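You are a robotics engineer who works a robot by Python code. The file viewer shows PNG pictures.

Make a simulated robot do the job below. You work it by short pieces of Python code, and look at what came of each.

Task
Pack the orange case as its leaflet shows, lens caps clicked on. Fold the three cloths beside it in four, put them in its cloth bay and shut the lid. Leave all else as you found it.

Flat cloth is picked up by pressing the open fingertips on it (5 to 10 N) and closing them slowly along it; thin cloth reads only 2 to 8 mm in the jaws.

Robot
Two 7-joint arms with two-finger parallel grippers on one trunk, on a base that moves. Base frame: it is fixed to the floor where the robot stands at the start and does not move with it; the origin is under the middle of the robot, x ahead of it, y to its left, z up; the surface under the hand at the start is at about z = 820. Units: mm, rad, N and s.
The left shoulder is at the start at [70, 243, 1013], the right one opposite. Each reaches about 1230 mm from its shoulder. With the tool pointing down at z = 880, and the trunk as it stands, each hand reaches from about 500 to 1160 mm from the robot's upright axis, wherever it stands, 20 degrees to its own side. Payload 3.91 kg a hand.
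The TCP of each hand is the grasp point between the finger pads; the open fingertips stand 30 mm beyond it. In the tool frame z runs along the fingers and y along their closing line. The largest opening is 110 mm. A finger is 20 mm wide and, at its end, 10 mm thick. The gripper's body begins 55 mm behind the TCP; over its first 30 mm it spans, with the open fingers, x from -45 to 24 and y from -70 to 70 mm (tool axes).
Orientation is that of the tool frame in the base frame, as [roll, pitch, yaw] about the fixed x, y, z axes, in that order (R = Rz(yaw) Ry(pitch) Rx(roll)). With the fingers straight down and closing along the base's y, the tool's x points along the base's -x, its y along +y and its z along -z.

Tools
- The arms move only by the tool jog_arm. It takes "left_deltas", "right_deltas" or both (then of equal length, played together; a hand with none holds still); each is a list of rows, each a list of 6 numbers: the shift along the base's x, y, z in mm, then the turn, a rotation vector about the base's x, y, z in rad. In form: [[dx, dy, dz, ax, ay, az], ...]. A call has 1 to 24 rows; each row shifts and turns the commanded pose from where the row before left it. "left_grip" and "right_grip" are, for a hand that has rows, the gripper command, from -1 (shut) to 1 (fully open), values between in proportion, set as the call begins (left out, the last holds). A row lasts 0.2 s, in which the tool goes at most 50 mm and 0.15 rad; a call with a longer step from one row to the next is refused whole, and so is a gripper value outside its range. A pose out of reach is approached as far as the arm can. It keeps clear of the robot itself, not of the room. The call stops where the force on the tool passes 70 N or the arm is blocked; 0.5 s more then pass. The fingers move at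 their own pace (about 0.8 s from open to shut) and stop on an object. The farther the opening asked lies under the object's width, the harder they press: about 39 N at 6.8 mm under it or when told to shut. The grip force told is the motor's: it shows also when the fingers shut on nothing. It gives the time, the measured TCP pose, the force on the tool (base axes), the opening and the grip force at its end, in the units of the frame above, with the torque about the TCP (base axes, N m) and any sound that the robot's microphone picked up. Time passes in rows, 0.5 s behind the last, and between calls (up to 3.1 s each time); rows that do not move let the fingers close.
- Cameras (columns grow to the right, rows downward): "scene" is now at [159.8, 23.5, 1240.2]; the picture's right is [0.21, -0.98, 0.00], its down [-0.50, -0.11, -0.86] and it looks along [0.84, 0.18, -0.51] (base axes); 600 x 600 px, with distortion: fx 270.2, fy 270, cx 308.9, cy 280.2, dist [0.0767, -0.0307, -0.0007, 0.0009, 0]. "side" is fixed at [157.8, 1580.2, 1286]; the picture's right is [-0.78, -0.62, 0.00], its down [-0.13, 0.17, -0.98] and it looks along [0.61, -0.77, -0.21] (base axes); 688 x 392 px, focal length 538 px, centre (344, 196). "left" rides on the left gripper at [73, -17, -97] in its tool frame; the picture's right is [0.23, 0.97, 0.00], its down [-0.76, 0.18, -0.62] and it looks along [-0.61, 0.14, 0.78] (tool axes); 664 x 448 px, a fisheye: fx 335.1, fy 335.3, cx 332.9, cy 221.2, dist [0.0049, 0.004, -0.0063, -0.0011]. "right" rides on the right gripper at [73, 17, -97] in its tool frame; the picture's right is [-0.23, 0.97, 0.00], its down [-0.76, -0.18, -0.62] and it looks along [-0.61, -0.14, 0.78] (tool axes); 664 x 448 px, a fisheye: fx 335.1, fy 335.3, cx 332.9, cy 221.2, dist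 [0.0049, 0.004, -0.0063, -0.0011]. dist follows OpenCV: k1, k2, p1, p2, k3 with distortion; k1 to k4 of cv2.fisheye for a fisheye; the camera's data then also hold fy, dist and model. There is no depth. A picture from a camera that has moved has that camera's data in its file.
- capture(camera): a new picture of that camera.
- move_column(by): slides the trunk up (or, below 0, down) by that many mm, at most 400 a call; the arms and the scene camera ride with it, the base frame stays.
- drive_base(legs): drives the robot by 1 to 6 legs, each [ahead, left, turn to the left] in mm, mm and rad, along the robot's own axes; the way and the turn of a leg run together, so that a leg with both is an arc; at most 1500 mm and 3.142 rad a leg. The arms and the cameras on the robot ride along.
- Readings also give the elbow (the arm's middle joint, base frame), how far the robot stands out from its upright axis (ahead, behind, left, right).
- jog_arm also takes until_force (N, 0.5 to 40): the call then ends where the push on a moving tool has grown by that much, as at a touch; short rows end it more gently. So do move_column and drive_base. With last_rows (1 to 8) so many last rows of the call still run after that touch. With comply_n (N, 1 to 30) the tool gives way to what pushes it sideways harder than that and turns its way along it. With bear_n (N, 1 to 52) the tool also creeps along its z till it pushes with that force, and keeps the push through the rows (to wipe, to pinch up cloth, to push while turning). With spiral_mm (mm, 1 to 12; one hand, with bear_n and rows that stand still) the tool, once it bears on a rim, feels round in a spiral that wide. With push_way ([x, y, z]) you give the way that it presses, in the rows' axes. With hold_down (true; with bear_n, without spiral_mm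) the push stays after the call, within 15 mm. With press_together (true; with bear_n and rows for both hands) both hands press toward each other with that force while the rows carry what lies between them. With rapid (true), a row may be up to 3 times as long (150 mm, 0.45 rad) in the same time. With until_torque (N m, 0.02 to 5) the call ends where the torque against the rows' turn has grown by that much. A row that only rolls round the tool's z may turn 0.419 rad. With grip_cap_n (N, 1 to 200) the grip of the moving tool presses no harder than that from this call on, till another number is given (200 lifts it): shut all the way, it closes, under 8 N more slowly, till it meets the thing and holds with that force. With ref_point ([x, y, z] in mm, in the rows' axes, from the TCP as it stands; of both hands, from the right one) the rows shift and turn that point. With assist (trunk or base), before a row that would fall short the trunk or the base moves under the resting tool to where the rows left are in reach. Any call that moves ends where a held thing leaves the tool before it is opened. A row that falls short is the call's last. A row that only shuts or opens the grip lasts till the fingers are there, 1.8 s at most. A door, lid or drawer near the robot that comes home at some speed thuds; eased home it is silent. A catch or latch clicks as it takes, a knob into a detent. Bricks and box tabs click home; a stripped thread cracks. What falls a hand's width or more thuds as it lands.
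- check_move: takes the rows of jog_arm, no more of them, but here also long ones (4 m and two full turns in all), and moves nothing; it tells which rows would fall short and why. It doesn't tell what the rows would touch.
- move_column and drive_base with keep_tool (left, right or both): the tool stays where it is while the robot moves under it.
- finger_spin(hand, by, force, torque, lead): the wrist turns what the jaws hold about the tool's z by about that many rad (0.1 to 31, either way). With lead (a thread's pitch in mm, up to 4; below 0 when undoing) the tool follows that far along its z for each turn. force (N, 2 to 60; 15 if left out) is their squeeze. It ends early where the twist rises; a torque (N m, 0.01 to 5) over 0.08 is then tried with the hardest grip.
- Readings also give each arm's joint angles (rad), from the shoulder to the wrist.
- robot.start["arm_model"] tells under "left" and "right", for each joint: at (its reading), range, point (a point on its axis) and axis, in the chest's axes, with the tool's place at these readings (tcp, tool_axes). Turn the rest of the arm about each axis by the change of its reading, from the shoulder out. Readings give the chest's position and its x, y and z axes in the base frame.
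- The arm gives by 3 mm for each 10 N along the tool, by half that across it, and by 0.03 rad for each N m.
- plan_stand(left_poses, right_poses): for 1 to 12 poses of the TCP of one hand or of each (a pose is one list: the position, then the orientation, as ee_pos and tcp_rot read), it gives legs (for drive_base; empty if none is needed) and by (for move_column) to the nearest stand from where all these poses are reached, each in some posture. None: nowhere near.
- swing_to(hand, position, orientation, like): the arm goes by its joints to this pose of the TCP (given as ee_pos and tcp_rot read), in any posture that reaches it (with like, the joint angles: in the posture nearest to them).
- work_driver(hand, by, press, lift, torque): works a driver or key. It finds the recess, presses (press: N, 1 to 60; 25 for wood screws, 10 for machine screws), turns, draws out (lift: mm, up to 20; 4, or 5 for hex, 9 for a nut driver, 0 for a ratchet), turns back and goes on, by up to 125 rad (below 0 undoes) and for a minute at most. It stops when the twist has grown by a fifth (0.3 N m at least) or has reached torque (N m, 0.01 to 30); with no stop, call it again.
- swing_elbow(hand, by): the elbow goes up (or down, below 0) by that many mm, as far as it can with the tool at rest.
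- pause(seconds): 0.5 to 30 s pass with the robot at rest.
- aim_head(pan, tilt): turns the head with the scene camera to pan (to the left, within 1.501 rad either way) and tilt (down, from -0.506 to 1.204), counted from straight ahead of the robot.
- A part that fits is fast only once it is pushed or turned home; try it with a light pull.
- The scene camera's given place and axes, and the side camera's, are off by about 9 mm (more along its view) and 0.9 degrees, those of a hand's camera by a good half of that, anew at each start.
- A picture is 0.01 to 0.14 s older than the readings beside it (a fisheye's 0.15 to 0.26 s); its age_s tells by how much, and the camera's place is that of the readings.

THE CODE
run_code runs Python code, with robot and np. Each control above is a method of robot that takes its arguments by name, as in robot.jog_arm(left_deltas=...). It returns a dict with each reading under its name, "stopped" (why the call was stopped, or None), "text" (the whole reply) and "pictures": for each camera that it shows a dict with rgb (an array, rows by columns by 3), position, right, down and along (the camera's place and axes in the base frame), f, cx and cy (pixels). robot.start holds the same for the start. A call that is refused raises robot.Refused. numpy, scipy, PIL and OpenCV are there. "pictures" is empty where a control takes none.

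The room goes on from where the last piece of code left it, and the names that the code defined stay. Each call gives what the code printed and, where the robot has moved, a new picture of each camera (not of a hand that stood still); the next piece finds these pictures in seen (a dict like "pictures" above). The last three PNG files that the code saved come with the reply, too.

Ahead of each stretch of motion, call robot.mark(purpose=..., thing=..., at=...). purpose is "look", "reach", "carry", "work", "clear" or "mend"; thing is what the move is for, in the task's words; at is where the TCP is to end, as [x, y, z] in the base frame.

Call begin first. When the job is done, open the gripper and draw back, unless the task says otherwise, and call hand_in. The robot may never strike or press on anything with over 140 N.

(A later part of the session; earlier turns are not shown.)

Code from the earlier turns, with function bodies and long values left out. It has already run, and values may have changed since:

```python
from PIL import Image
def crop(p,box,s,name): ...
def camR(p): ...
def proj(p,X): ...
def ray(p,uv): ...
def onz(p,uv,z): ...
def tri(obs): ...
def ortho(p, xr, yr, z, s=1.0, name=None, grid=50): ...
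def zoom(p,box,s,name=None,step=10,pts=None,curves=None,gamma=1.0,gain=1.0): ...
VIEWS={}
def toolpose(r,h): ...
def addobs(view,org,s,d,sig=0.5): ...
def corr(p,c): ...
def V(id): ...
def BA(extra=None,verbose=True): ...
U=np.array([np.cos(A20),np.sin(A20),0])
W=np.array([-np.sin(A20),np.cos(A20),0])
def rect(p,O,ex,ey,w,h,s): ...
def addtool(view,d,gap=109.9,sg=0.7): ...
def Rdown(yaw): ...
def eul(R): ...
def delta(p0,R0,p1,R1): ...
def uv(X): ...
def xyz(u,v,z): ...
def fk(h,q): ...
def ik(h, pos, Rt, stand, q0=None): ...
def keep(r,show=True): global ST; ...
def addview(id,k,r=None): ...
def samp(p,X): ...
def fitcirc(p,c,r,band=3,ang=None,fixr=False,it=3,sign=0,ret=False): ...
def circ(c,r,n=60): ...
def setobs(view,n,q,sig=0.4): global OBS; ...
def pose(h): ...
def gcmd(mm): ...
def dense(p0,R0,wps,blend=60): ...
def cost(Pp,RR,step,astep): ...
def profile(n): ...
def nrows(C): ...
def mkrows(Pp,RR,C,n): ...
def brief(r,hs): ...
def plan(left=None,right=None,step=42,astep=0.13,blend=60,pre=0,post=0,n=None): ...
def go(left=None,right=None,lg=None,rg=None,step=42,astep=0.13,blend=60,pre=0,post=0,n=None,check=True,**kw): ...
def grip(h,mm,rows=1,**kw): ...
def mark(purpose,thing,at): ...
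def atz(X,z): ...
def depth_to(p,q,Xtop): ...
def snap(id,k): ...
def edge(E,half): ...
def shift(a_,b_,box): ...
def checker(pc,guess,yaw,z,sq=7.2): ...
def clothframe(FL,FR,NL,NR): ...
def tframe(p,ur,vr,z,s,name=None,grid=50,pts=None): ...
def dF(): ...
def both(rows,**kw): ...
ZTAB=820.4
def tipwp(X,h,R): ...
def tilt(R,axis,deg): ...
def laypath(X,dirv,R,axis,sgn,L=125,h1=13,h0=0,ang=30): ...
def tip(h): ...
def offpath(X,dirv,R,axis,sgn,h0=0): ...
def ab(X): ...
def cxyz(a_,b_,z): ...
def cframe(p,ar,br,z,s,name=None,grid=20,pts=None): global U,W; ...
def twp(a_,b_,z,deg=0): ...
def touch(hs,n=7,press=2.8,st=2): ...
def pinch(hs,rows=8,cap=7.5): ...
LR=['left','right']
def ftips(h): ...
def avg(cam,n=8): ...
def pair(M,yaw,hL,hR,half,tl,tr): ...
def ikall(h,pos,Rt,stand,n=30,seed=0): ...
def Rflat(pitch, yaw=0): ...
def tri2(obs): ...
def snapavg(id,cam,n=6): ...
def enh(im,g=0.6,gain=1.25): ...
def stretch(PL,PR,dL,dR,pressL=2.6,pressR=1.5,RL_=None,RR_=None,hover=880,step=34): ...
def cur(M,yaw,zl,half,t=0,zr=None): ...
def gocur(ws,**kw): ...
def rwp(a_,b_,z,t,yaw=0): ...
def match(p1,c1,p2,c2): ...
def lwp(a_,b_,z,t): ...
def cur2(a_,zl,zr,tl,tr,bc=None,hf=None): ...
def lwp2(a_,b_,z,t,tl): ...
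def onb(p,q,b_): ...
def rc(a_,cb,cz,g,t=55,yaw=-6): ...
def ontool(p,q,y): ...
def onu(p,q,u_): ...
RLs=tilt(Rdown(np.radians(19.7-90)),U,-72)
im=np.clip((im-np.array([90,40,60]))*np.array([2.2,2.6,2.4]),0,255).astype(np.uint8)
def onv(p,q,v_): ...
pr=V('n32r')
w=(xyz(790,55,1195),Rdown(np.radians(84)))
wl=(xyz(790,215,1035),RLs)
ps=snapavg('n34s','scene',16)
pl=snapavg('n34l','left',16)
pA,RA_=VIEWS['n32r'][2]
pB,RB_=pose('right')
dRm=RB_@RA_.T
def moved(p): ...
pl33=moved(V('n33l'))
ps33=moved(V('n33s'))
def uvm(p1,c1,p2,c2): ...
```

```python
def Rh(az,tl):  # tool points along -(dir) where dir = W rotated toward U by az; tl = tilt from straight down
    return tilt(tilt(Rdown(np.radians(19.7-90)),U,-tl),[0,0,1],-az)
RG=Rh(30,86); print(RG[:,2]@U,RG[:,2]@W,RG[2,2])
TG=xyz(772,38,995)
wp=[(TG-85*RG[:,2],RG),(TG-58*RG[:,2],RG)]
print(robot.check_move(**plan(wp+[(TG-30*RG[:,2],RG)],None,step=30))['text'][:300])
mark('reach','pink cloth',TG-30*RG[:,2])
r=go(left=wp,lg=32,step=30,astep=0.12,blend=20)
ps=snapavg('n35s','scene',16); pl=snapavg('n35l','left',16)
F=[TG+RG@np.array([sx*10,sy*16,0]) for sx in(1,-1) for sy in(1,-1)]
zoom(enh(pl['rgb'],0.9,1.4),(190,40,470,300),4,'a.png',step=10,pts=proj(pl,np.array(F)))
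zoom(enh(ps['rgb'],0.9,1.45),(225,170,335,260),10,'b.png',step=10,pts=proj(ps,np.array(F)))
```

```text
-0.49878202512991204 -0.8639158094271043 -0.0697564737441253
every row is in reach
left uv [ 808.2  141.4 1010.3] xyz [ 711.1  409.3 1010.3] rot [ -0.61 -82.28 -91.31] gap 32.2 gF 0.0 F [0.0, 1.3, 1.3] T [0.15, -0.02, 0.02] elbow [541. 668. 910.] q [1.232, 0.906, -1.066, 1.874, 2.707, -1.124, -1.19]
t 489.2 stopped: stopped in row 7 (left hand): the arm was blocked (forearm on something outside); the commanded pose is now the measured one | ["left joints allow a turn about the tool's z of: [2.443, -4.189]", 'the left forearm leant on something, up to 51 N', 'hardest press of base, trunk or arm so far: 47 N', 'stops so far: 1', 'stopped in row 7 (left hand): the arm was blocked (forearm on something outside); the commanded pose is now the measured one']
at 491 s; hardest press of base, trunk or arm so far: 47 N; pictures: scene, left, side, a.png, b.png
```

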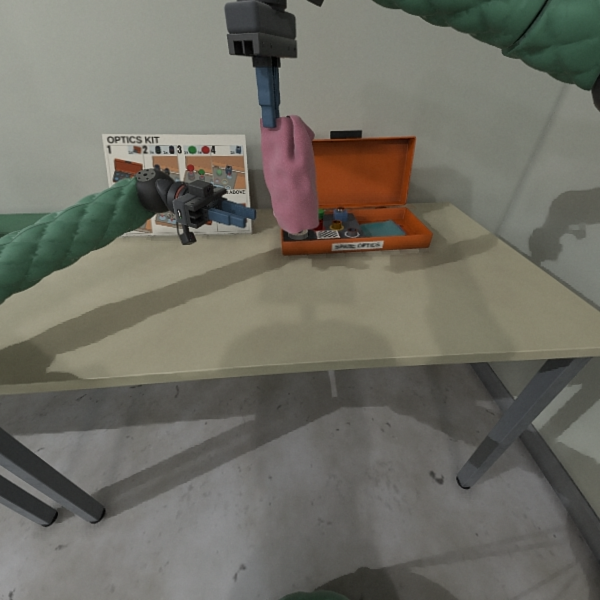

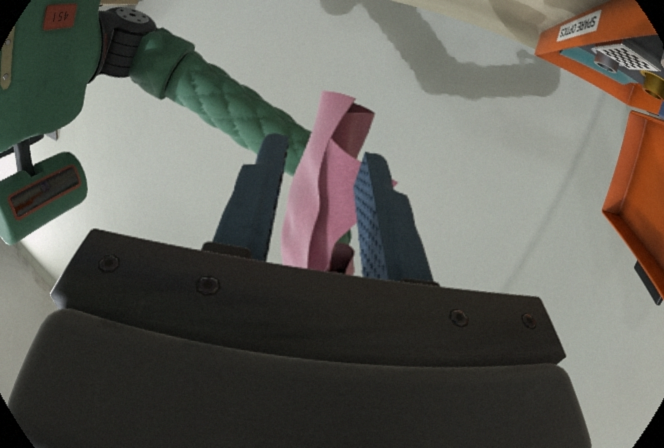

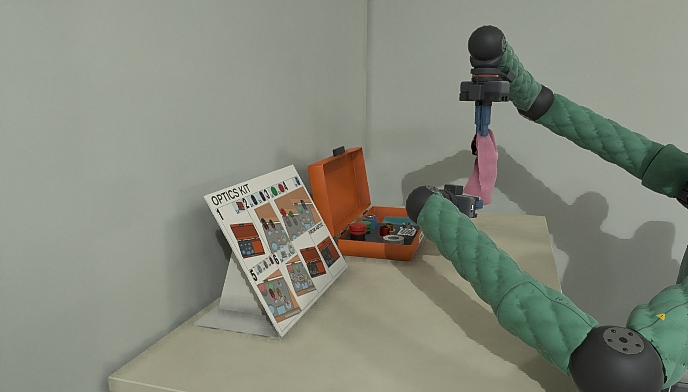

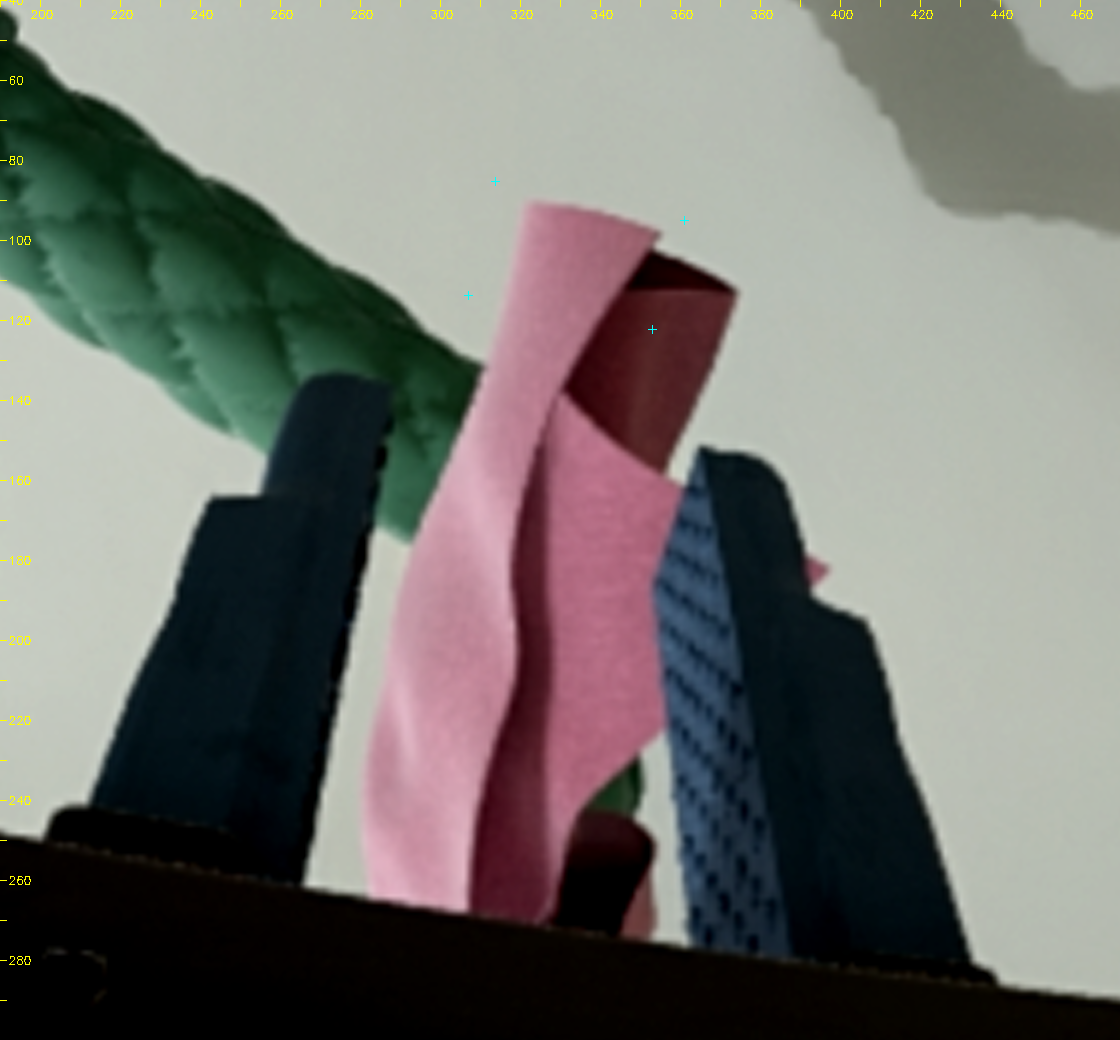

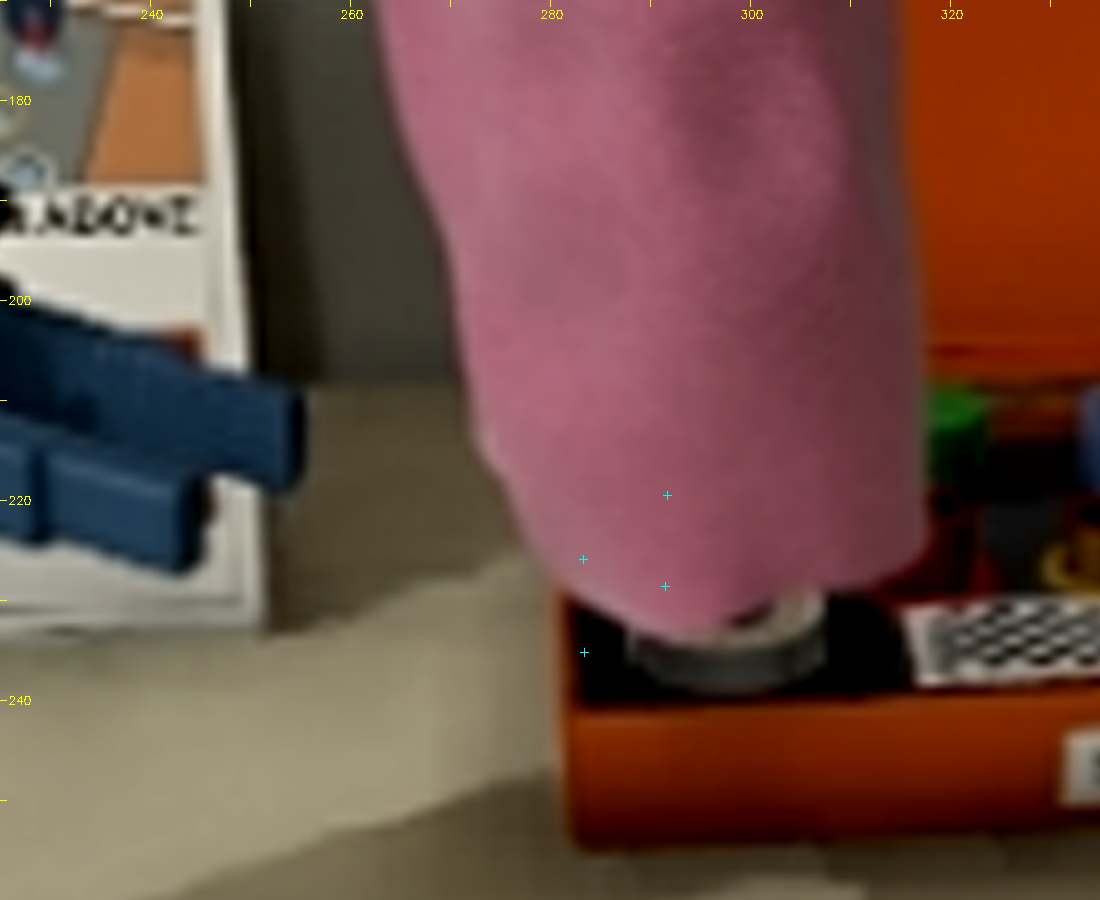

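```python
pl35=pl; pR35=pose('right')[0].copy()
mark('mend','pink cloth',pose('left')[0]+[0,0,160])
r=keep(robot.move_column(by=160),False); brief(r,LR)
dz=pose('right')[0]-pR35; print(dz)
ps=snapavg('n36s','scene',16); pl=snapavg('n36l','left',16)
zoom(enh(pl['rgb'],0.9,1.4),(190,40,470,300),4,'a.png',step=10)
zoom(enh(ps['rgb'],0.9,1.45),(225,100,335,260),6,'b.png',step=10)
```

```text
left uv [ 809.2  141.8 1169.2] xyz [ 711.9  410.  1169.2] rot [ -1.29 -82.39 -90.62] gap 32.2 gF 0.0 F [-0.2, 1.1, 0.9] T [0.1, -0.04, 0.04] elbow [ 540.  669. 1069.] q [1.23, 0.908, -1.066, 1.878, 2.705, -1.122, -1.189]
right uv [ 790.6   56.8 1353.4] xyz [ 723.5  323.8 1353.4] rot [ 0.21  0.11 83.69] gap 2.4 gF 9.4 F [0.0, -0.5, -0.5] T [0.1, 0.01, -0.05] elbow [ 650. -407. 1399.] q [2.019, 0.412, -1.405, 1.688, -1.112, 1.843, -2.882]
t 493.9 stopped: None | ['hardest press of base, trunk or arm so far: 47 N', 'stops so far: 1']
[  1.1   1.2 157.8]
at 495 s; hardest press of base, trunk or arm so far: 47 N; pictures: scene, right, left, side, a.png, b.png
```

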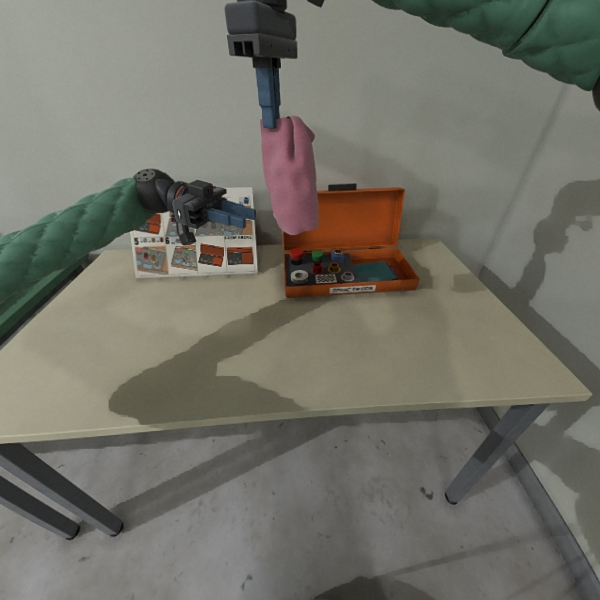

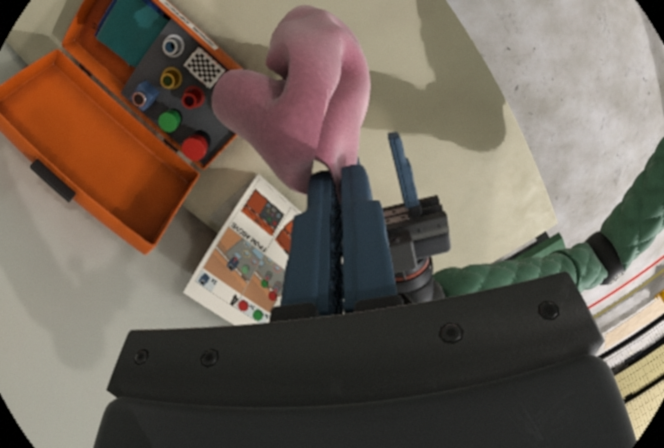

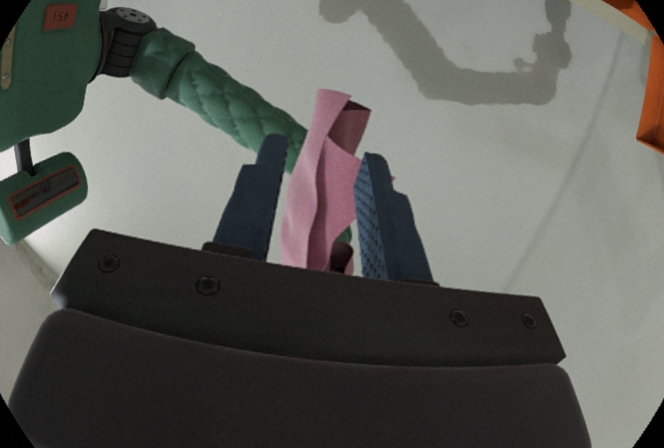

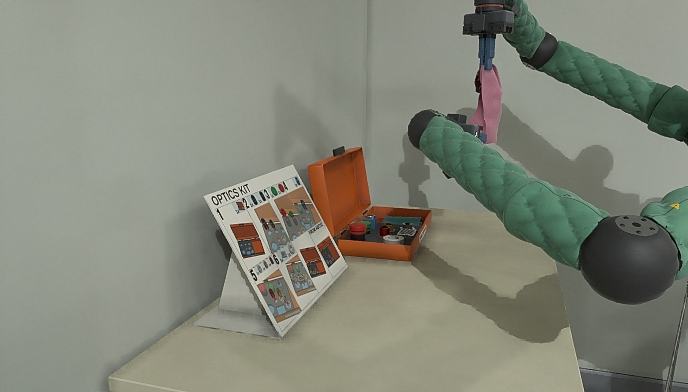

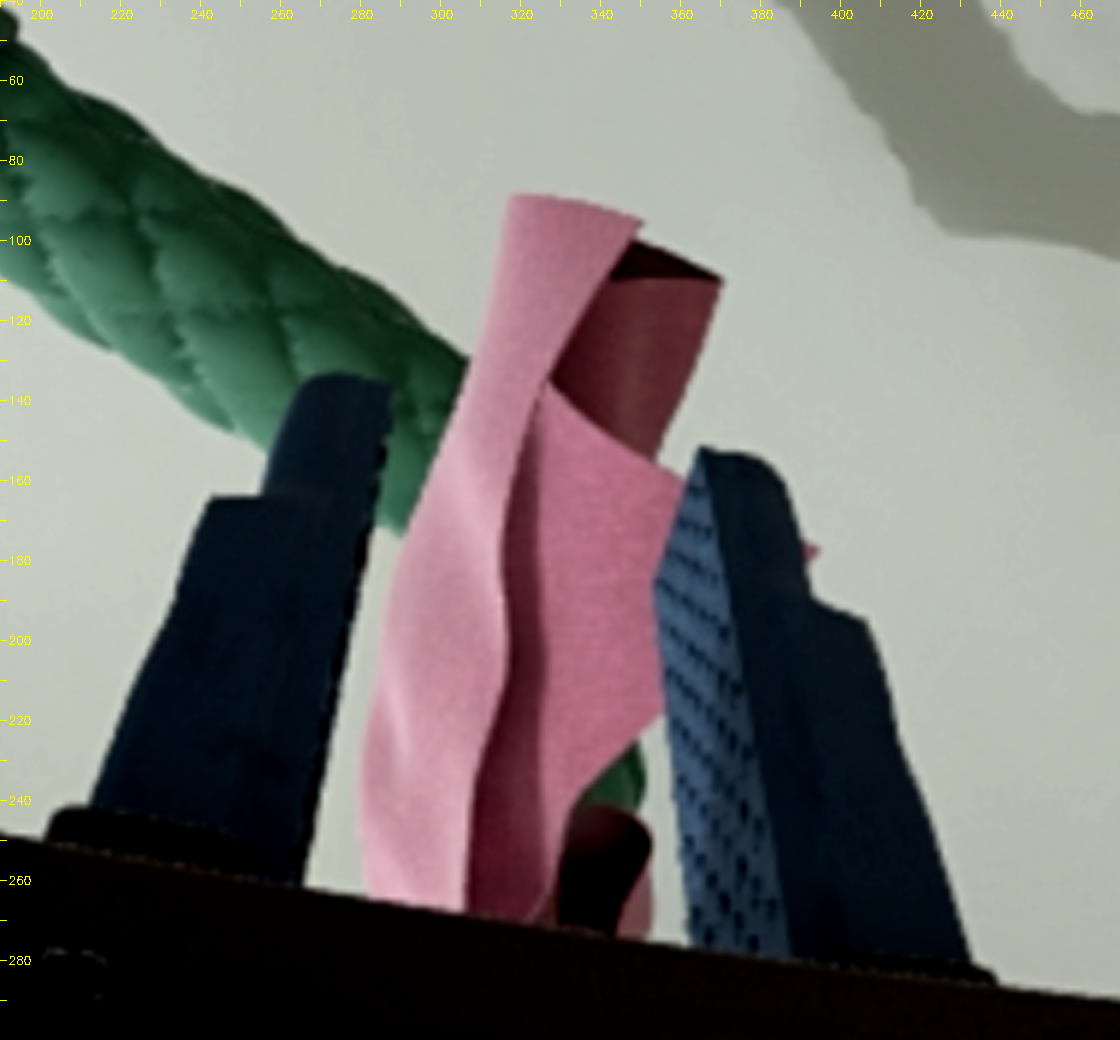

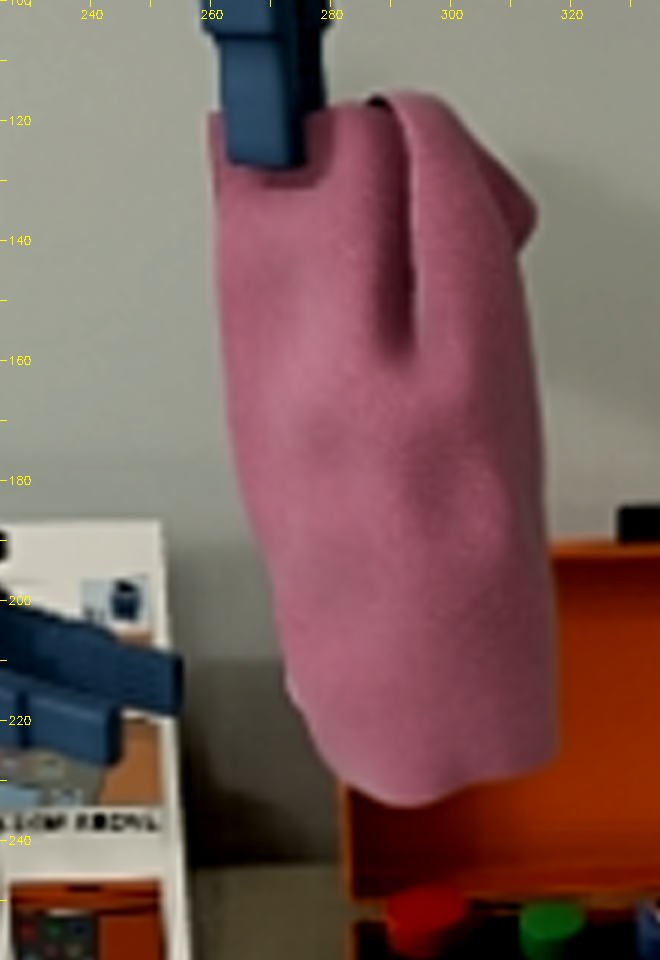

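```python
p34=V('n34l'); p35=V('n35l')
X,er=tri2([(p34,(324,82)),(p35,(355,98.5))]); print('B',uv(X).round(1),er)
X,er=tri2([(p34,(365,137)),(p35,(397.5,182))]); print('C',uv(X).round(1),er)
print('edge'); uvm(p35,[(355,98.5),(343,116),(331,137),(322,160),(318,190)],p34,[(324,82),(316,98),(309,113),(305,135),(306,165),(302,210)])
print('edge by scene'); uvm(pl,[(351,95.5),(339,113),(327,135),(319,160),(316,190)],ps,[(284,230),(279,226),(273,213),(270,195),(264,175),(262,150)])
print('hem by scene'); uvm(pl,[(343,93),(335,90.5),(325,88.5),(318,88.5)],ps,[(279,226),(284,231),(291,234),(297,234),(303,231),(317,227)])
print('right layer hem'); uvm(p35,[(374,113),(355,112),(331,137),(357,158)],p34,[(322,101),(314,100),(311,112),(340,126),(365,137)])
```

```text
B [788.   52.  985.1] [0.0, 0.0]
C [ 828.5   66.1 1021.6] [0.3, 0.3]
edge
(355, 98.5) [324.  82.] [788.   52.  985.1] [0.0, 0.0]
(343, 116) [317.8  94.5] [785.   57.9 996.4] [0.0, 0.0]
(331, 137) [310.  110.9] [ 781.6   60.1 1010.6] [0.0, 0.0]
(322, 160) [306.3 127.6] [ 781.4   67.  1023.9] [0.1, 0.1]
(318, 190) [305.5 151.3] [ 784.3   70.5 1042.1] [0.0, 0.0]
edge by scene
(351, 95.5) [283.5 229.6] [ 784.3   47.7 1144.9] [0.0, 0.0]
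(339, 113) [278.7 225.3] [ 782.    56.5 1155.8] [0.1, 0.1]
(327, 135) [275.8 219.1] [ 779.3   60.9 1170.2] [0.1, 0.1]
(319, 160) [272.7 211.5] [ 779.4   65.4 1185.6] [0.0, 0.0]
(316, 190) [271.  201.1] [ 782.4   67.1 1204.6] [0.1, 0.1]
hem by scene
(343, 93) [283.8 230.8] [ 778.8   47.  1145. ] [0.0, 0.0]
(335, 90.5) [286.3 232. ] [ 771.8   41.8 1145.7] [0.0, 0.0]
(325, 88.5) [289.3 233.3] [ 762.9   35.8 1147.2] [0.0, 0.0]
(318, 88.5) [290.5 233.8] [ 757.2   33.3 1148.9] [0.0, 0.0]
right layer hem
(374, 113) [320.6 100.8] [ 791.2   -8.6 1001.9] [0.0, 0.0]
(355, 112) [314.1 100. ] [ 783.3   18.8 1001. ] [1.2, 1.2]
(331, 137) [311.5 109.9] [ 782.6   63.6 1009.5] [0.0, 0.0]
(357, 158) [333.4 122.8] [ 801.5   65.9 1016. ] [0.0, 0.0]
at 495 s; hardest press of base, trunk or arm so far: 47 N; pictures: none, as the robot has not moved
```

```python
RG=Rh(30,87); TG=xyz(770.5,39.5,1152.5)
mark('reach','pink cloth',TG-30*RG[:,2])
r=go(left=[(TG-75*RG[:,2],RG),(TG-30*RG[:,2],RG)],step=18,astep=0.08,blend=15)
ps=snapavg('n37s','scene',12); pl=snapavg('n37l','left',12)
zoom(enh(pl['rgb'],0.9,1.4),(190,40,470,300),4,'a.png',step=10)
zoom(enh(ps['rgb'],0.9,1.45),(225,170,335,260),10,'b.png',step=10)
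```

```text
left uv [ 784.9   65.  1154.6] xyz [ 715.3  329.5 1154.6] rot [   4.39  -86.8  -104.43] gap 32.2 gF 0.0 F [0.1, 1.2, 1.6] T [0.21, -0.04, 0.01] elbow [582. 582. 967.] q [1.025, 0.684, -0.836, 1.88, 2.557, -1.203, -1.068]
t 496.9 stopped: None | ["left joints allow a turn about the tool's z of: [2.443, -4.363]", 'hardest press of base, trunk or arm so far: 47 N', 'stops so far: 1']
at 497 s; hardest press of base, trunk or arm so far: 47 N; pictures: scene, left, side, a.png, b.png
```

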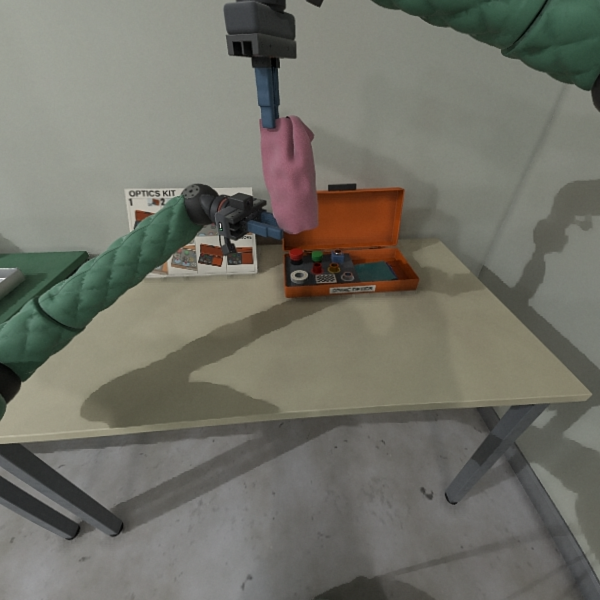

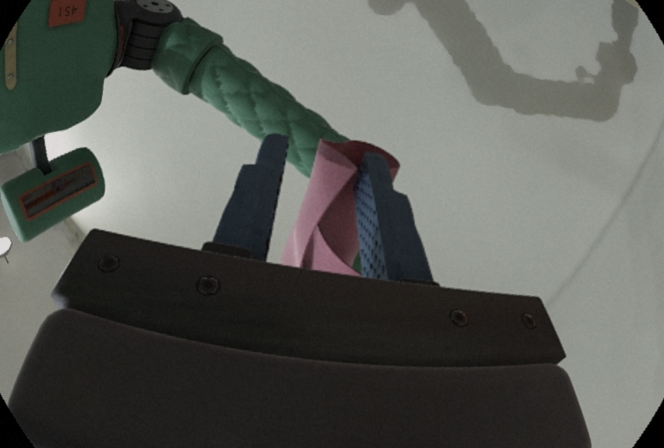

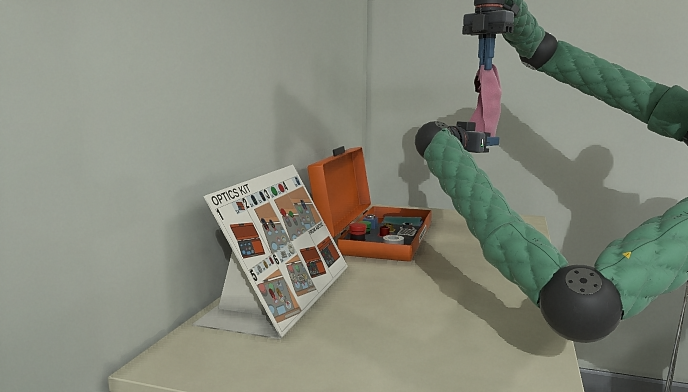

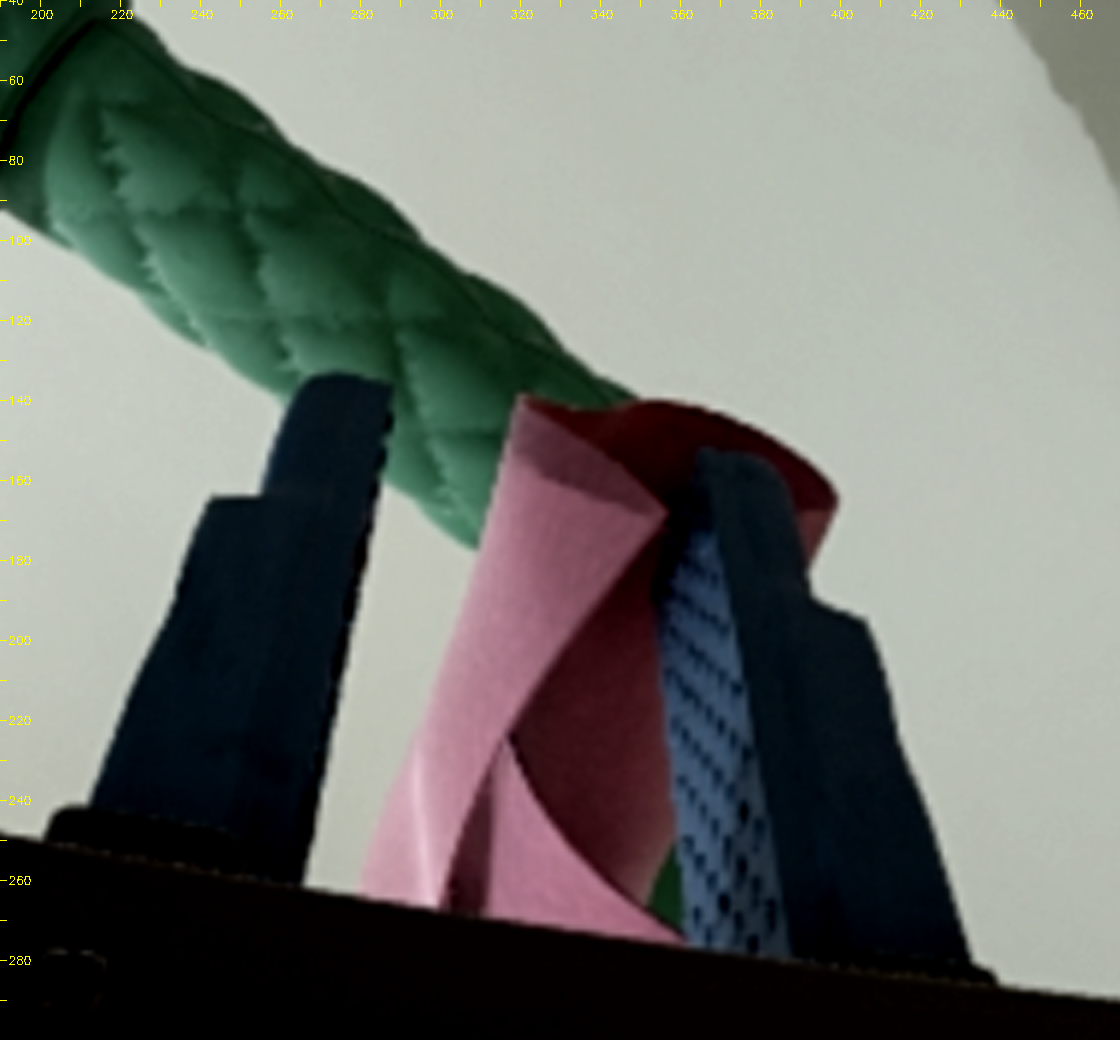

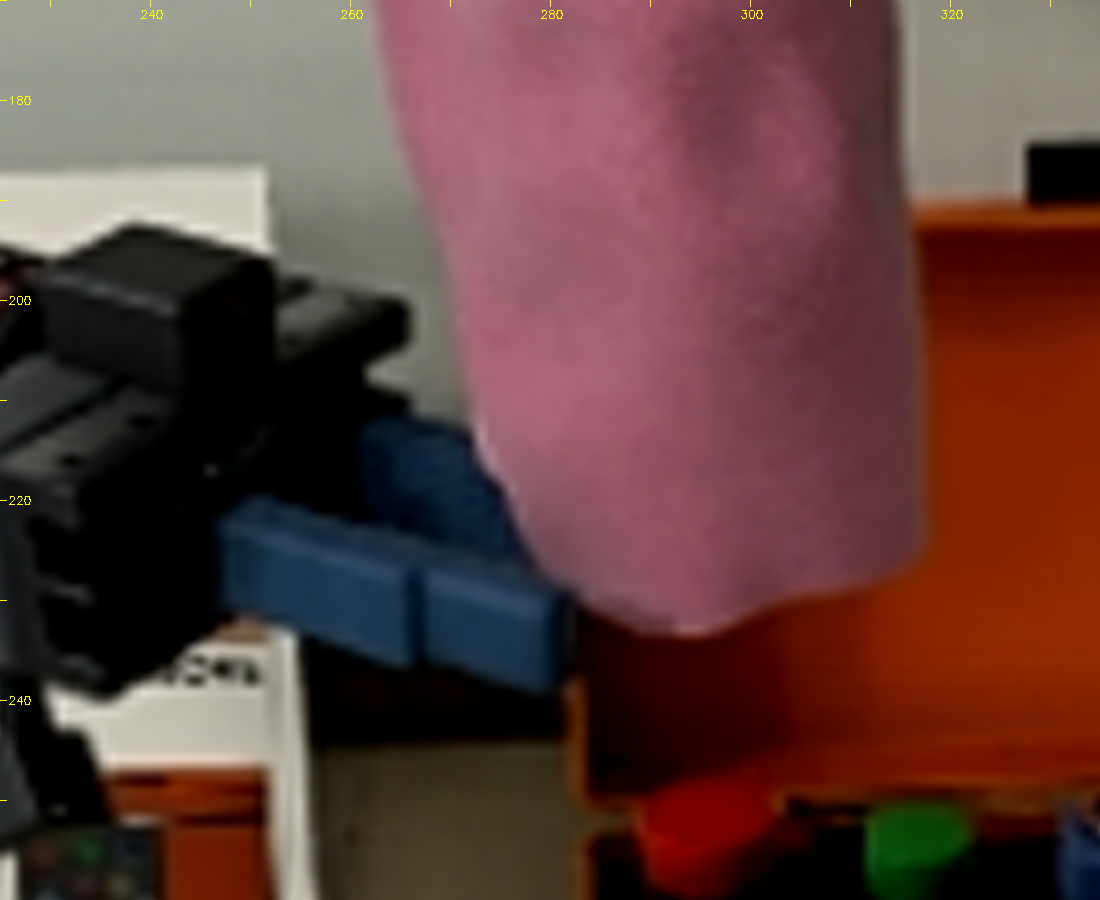

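```python
p0,R0=pose('left')
r=go(left=[(p0+3*R0[:,2]+[0,0,1.5],R0)],lg=0,step=3,post=3,grip_cap_n=20)
pl=snapavg('n38l','left',8)
zoom(enh(pl['rgb'],0.9,1.4),(190,40,470,300),4,'a.png',step=10)
if 0.8<r['left_finger_gap']<5:
    R1=Rh(15,62); T1=xyz(775,75,1190)
    mark('mend','pink cloth',T1-30*R1[:,2])
    r=go(left=[(T1-30*R1[:,2],R1)],step=25,astep=0.12)
```

```text
left uv [ 783.1   63.2 1156.1] xyz [ 714.3  327.2 1156.1] rot [   9.03  -86.97 -109.13] gap 1.8 gF 39.0 F [0.0, 1.4, 1.2] T [0.15, -0.06, 0.03] elbow [583. 581. 965.] q [1.021, 0.681, -0.833, 1.885, 2.557, -1.199, -1.068]
t 498.5 stopped: None | ["left joints allow a turn about the tool's z of: [2.443, -4.363]", 'hardest press of base, trunk or arm so far: 47 N', 'stops so far: 1']
left uv [ 782.1  100.6 1203.9] xyz [ 700.5  362.  1203.9] rot [  0.02 -61.88 -84.89] gap 2.1 gF 20.0 F [-0.3, 0.7, 0.8] T [0.06, -0.02, -0.01] elbow [ 571.  643. 1088.] q [1.293, 0.838, -0.958, 1.986, 2.253, -1.173, -0.726]
t 500.9 stopped: None | ["left joints allow a turn about the tool's z of: [2.443, -4.189]", 'hardest press of base, trunk or arm so far: 47 N', 'stops so far: 1']
at 501 s; hardest press of base, trunk or arm so far: 47 N; pictures: scene, left, side, a.png
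```

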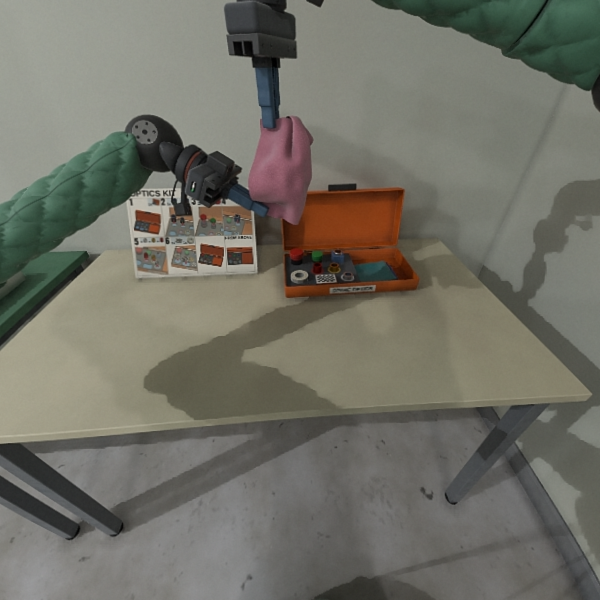

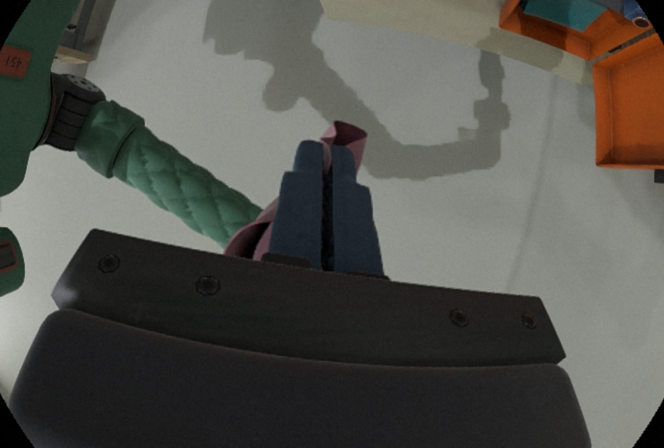

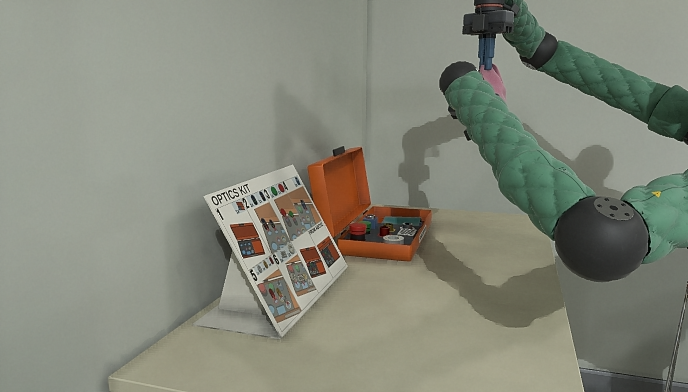

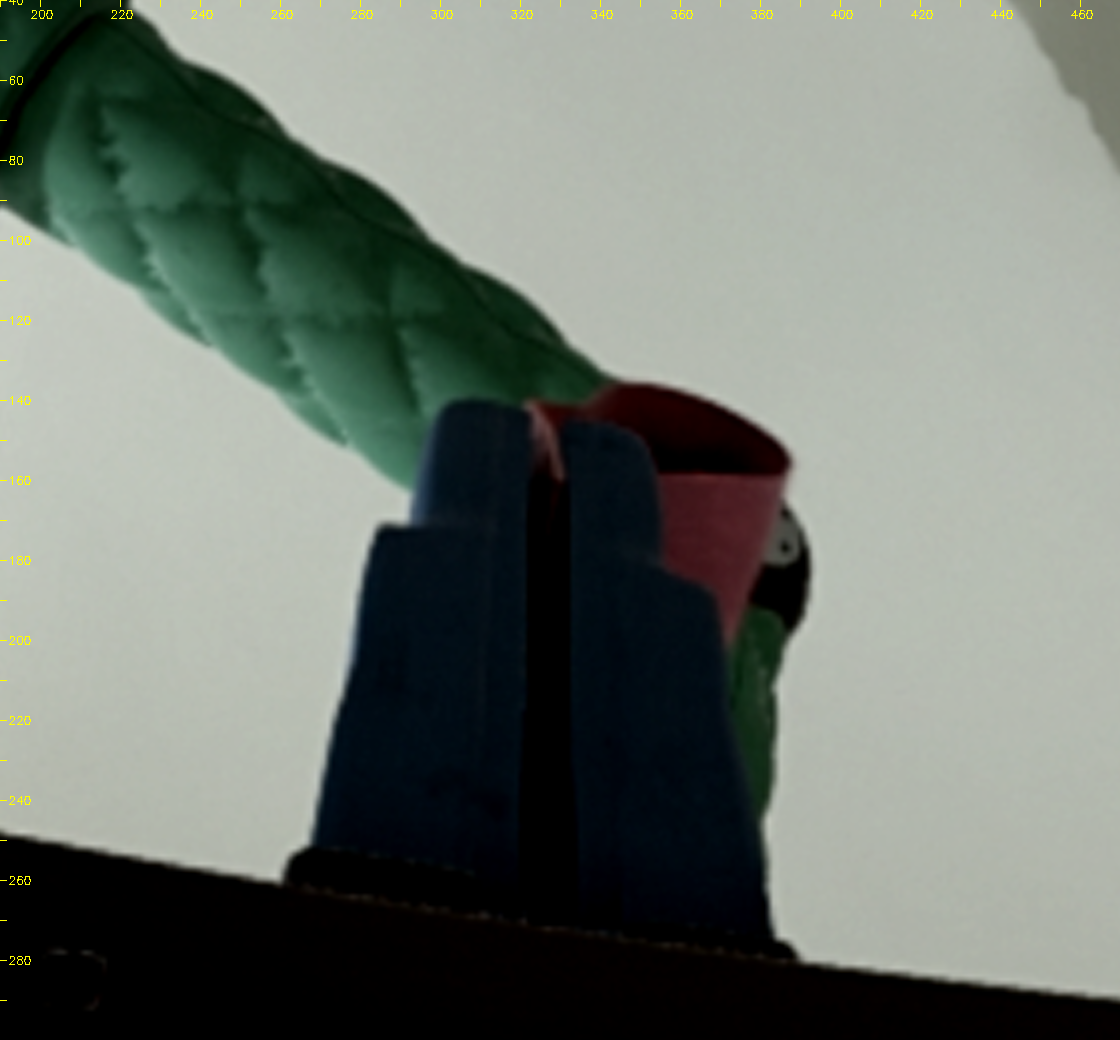

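```python
RL0=Rh(0,0)
wl=tipwp(xyz(775,120,0),1205-ZTAB,RL0); wr=tipwp(xyz(785,-35,0),1245-ZTAB,Rdown(np.radians(75)))
mark('mend','pink cloth',wl[0])
r=go(left=[tipwp(xyz(775,115,0),1205-ZTAB,Rh(5,35)),wl],right=[tipwp(xyz(788,0,0),1300-ZTAB,pose('right')[1]),wr],step=30,astep=0.12,blend=30)
ps=snapavg('n39s','scene',12); pr=snapavg('n39r','right',8)
zoom(enh(ps['rgb'],0.9,1.45),(200,130,370,320),5.5,'b.png',step=10)
```

```text
left uv [ 774.4  119.9 1234.6] xyz [ 686.7  377.5 1234.6] rot [ -0.21  -0.17 -70.51] gap 1.8 gF 20.5 F [0.5, -1.0, 0.0] T [0.05, 0.03, -0.03] elbow [ 616.  580. 1299.] q [1.85, 0.696, -1.388, 1.967, 1.913, -1.81, -0.243]
right uv [ 784.4  -36.  1275.4] xyz [ 749.4  234.4 1275.4] rot [ 0.21  0.11 75.09] gap 2.4 gF 9.5 F [0.1, 0.0, -0.4] T [0.08, 0.03, -0.05] elbow [ 623. -499. 1352.] q [1.958, 0.602, -1.456, 1.874, -1.164, 1.782, -2.772]
t 504.7 stopped: None | ["left joints allow a turn about the tool's z of: [2.793, -3.84]", "right joints allow a turn about the tool's z of: [6.283, -0.175]", 'hardest press of base, trunk or arm so far: 47 N', 'stops so far: 1']
at 505 s; hardest press of base, trunk or arm so far: 47 N; pictures: scene, right, left, side, b.png
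```

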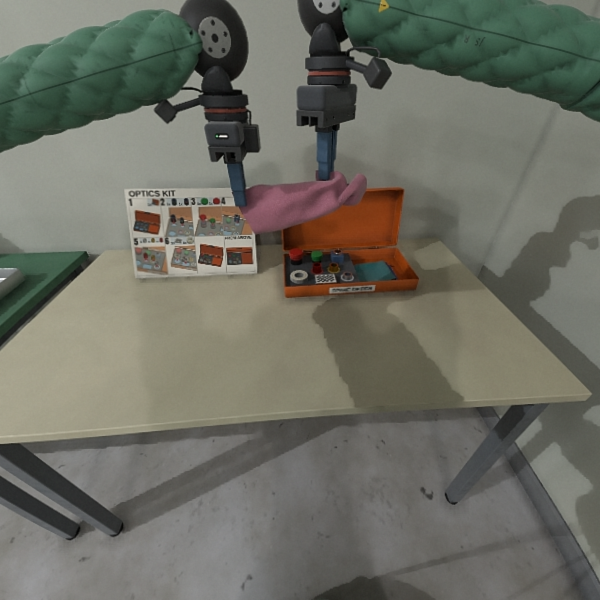

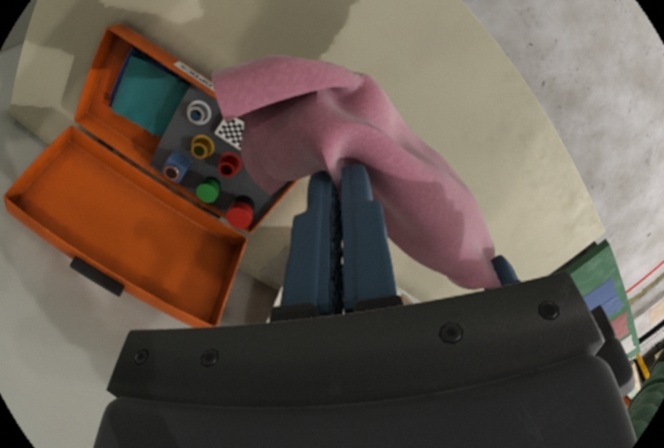

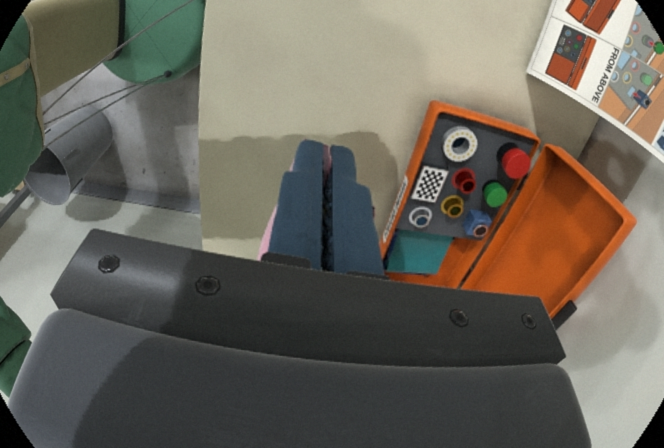

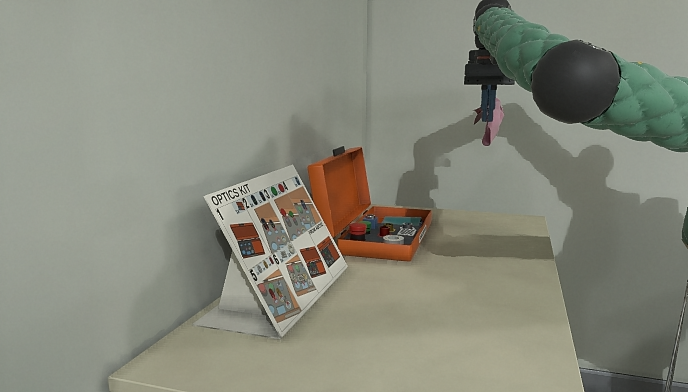

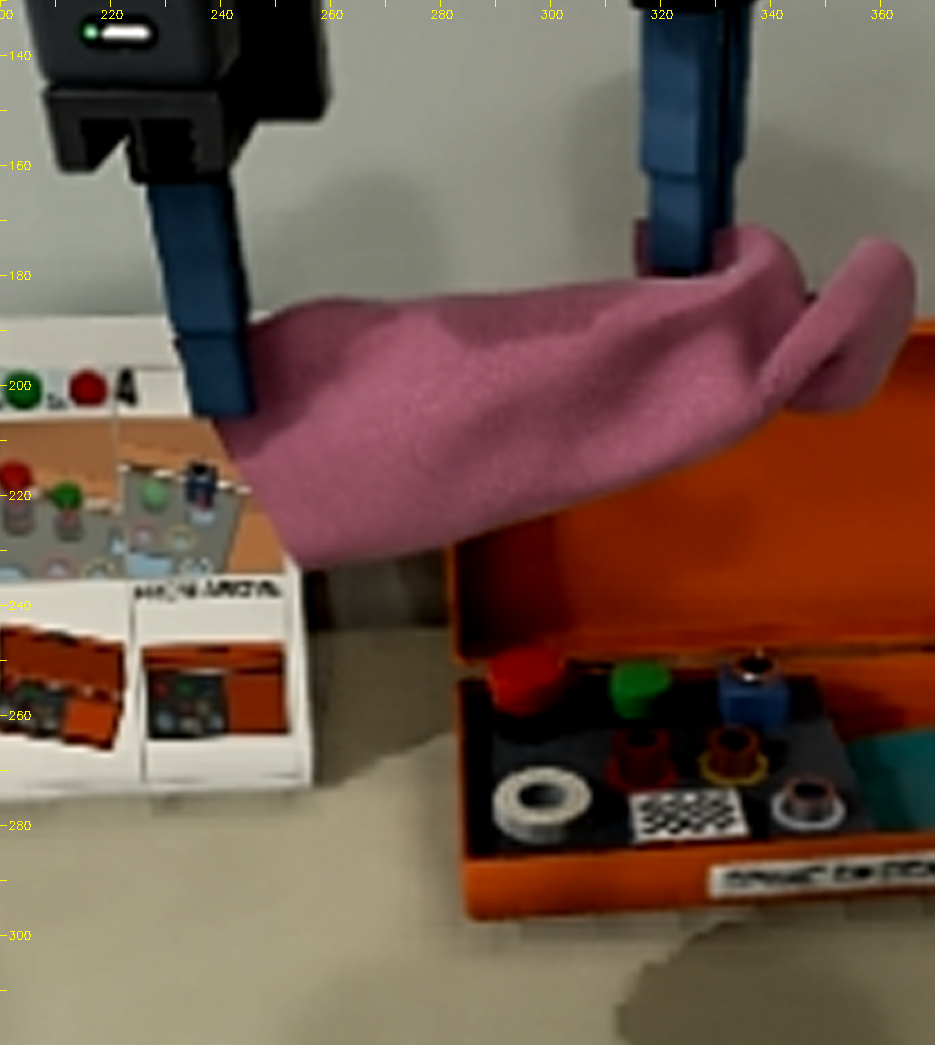

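```python
grip('right',30,1,grip_cap_n=200)
p0,R0=pose('right')
wr=(xyz(775,-130,1290),Rdown(np.radians(20)))
mark('clear','pink cloth',wr[0])
r=go(right=[(p0+[0,0,25],R0),wr],step=36,blend=20,post=2)
ps=snapavg('n40s','scene',12); pr=snapavg('n40r','right',8); pd=snapavg('n40d','side',8)
zoom(enh(ps['rgb'],0.9,1.45),(190,170,330,360),5.5,'b.png',step=10)
zoom(enh(pd['rgb'],0.8,1.35),(440,100,540,260),6,'c.png',step=10)
```

```text
right uv [ 784.5  -35.5 1275.9] xyz [ 749.3  234.9 1275.9] rot [-0.02  0.11 75.09] gap 29.7 gF 0.0 F [0.1, -0.3, -0.2] T [0.08, 0.03, -0.04] elbow [ 623. -499. 1353.] q [1.958, 0.602, -1.454, 1.874, -1.168, 1.784, -2.772]
t 505.5 stopped: None | ["right joints allow a turn about the tool's z of: [6.283, -0.175]", 'hardest press of base, trunk or arm so far: 47 N', 'stops so far: 1']
right uv [ 775.1 -130.9 1289.5] xyz [ 773.1  142.1 1289.5] rot [ 0.09 -0.29 19.97] gap 29.7 gF 0.1 F [0.1, 0.0, -0.1] T [0.0, 0.02, -0.01] elbow [ 557. -573. 1369.] q [2.065, 0.77, -1.555, 1.929, -1.119, 1.768, -1.936]
t 508.1 stopped: None | ["right joints allow a turn about the tool's z of: [5.411, -1.047]", 'hardest press of base, trunk or arm so far: 47 N', 'stops so far: 1']
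at 510 s; hardest press of base, trunk or arm so far: 47 N; pictures: scene, right, side, b.png, c.png
```

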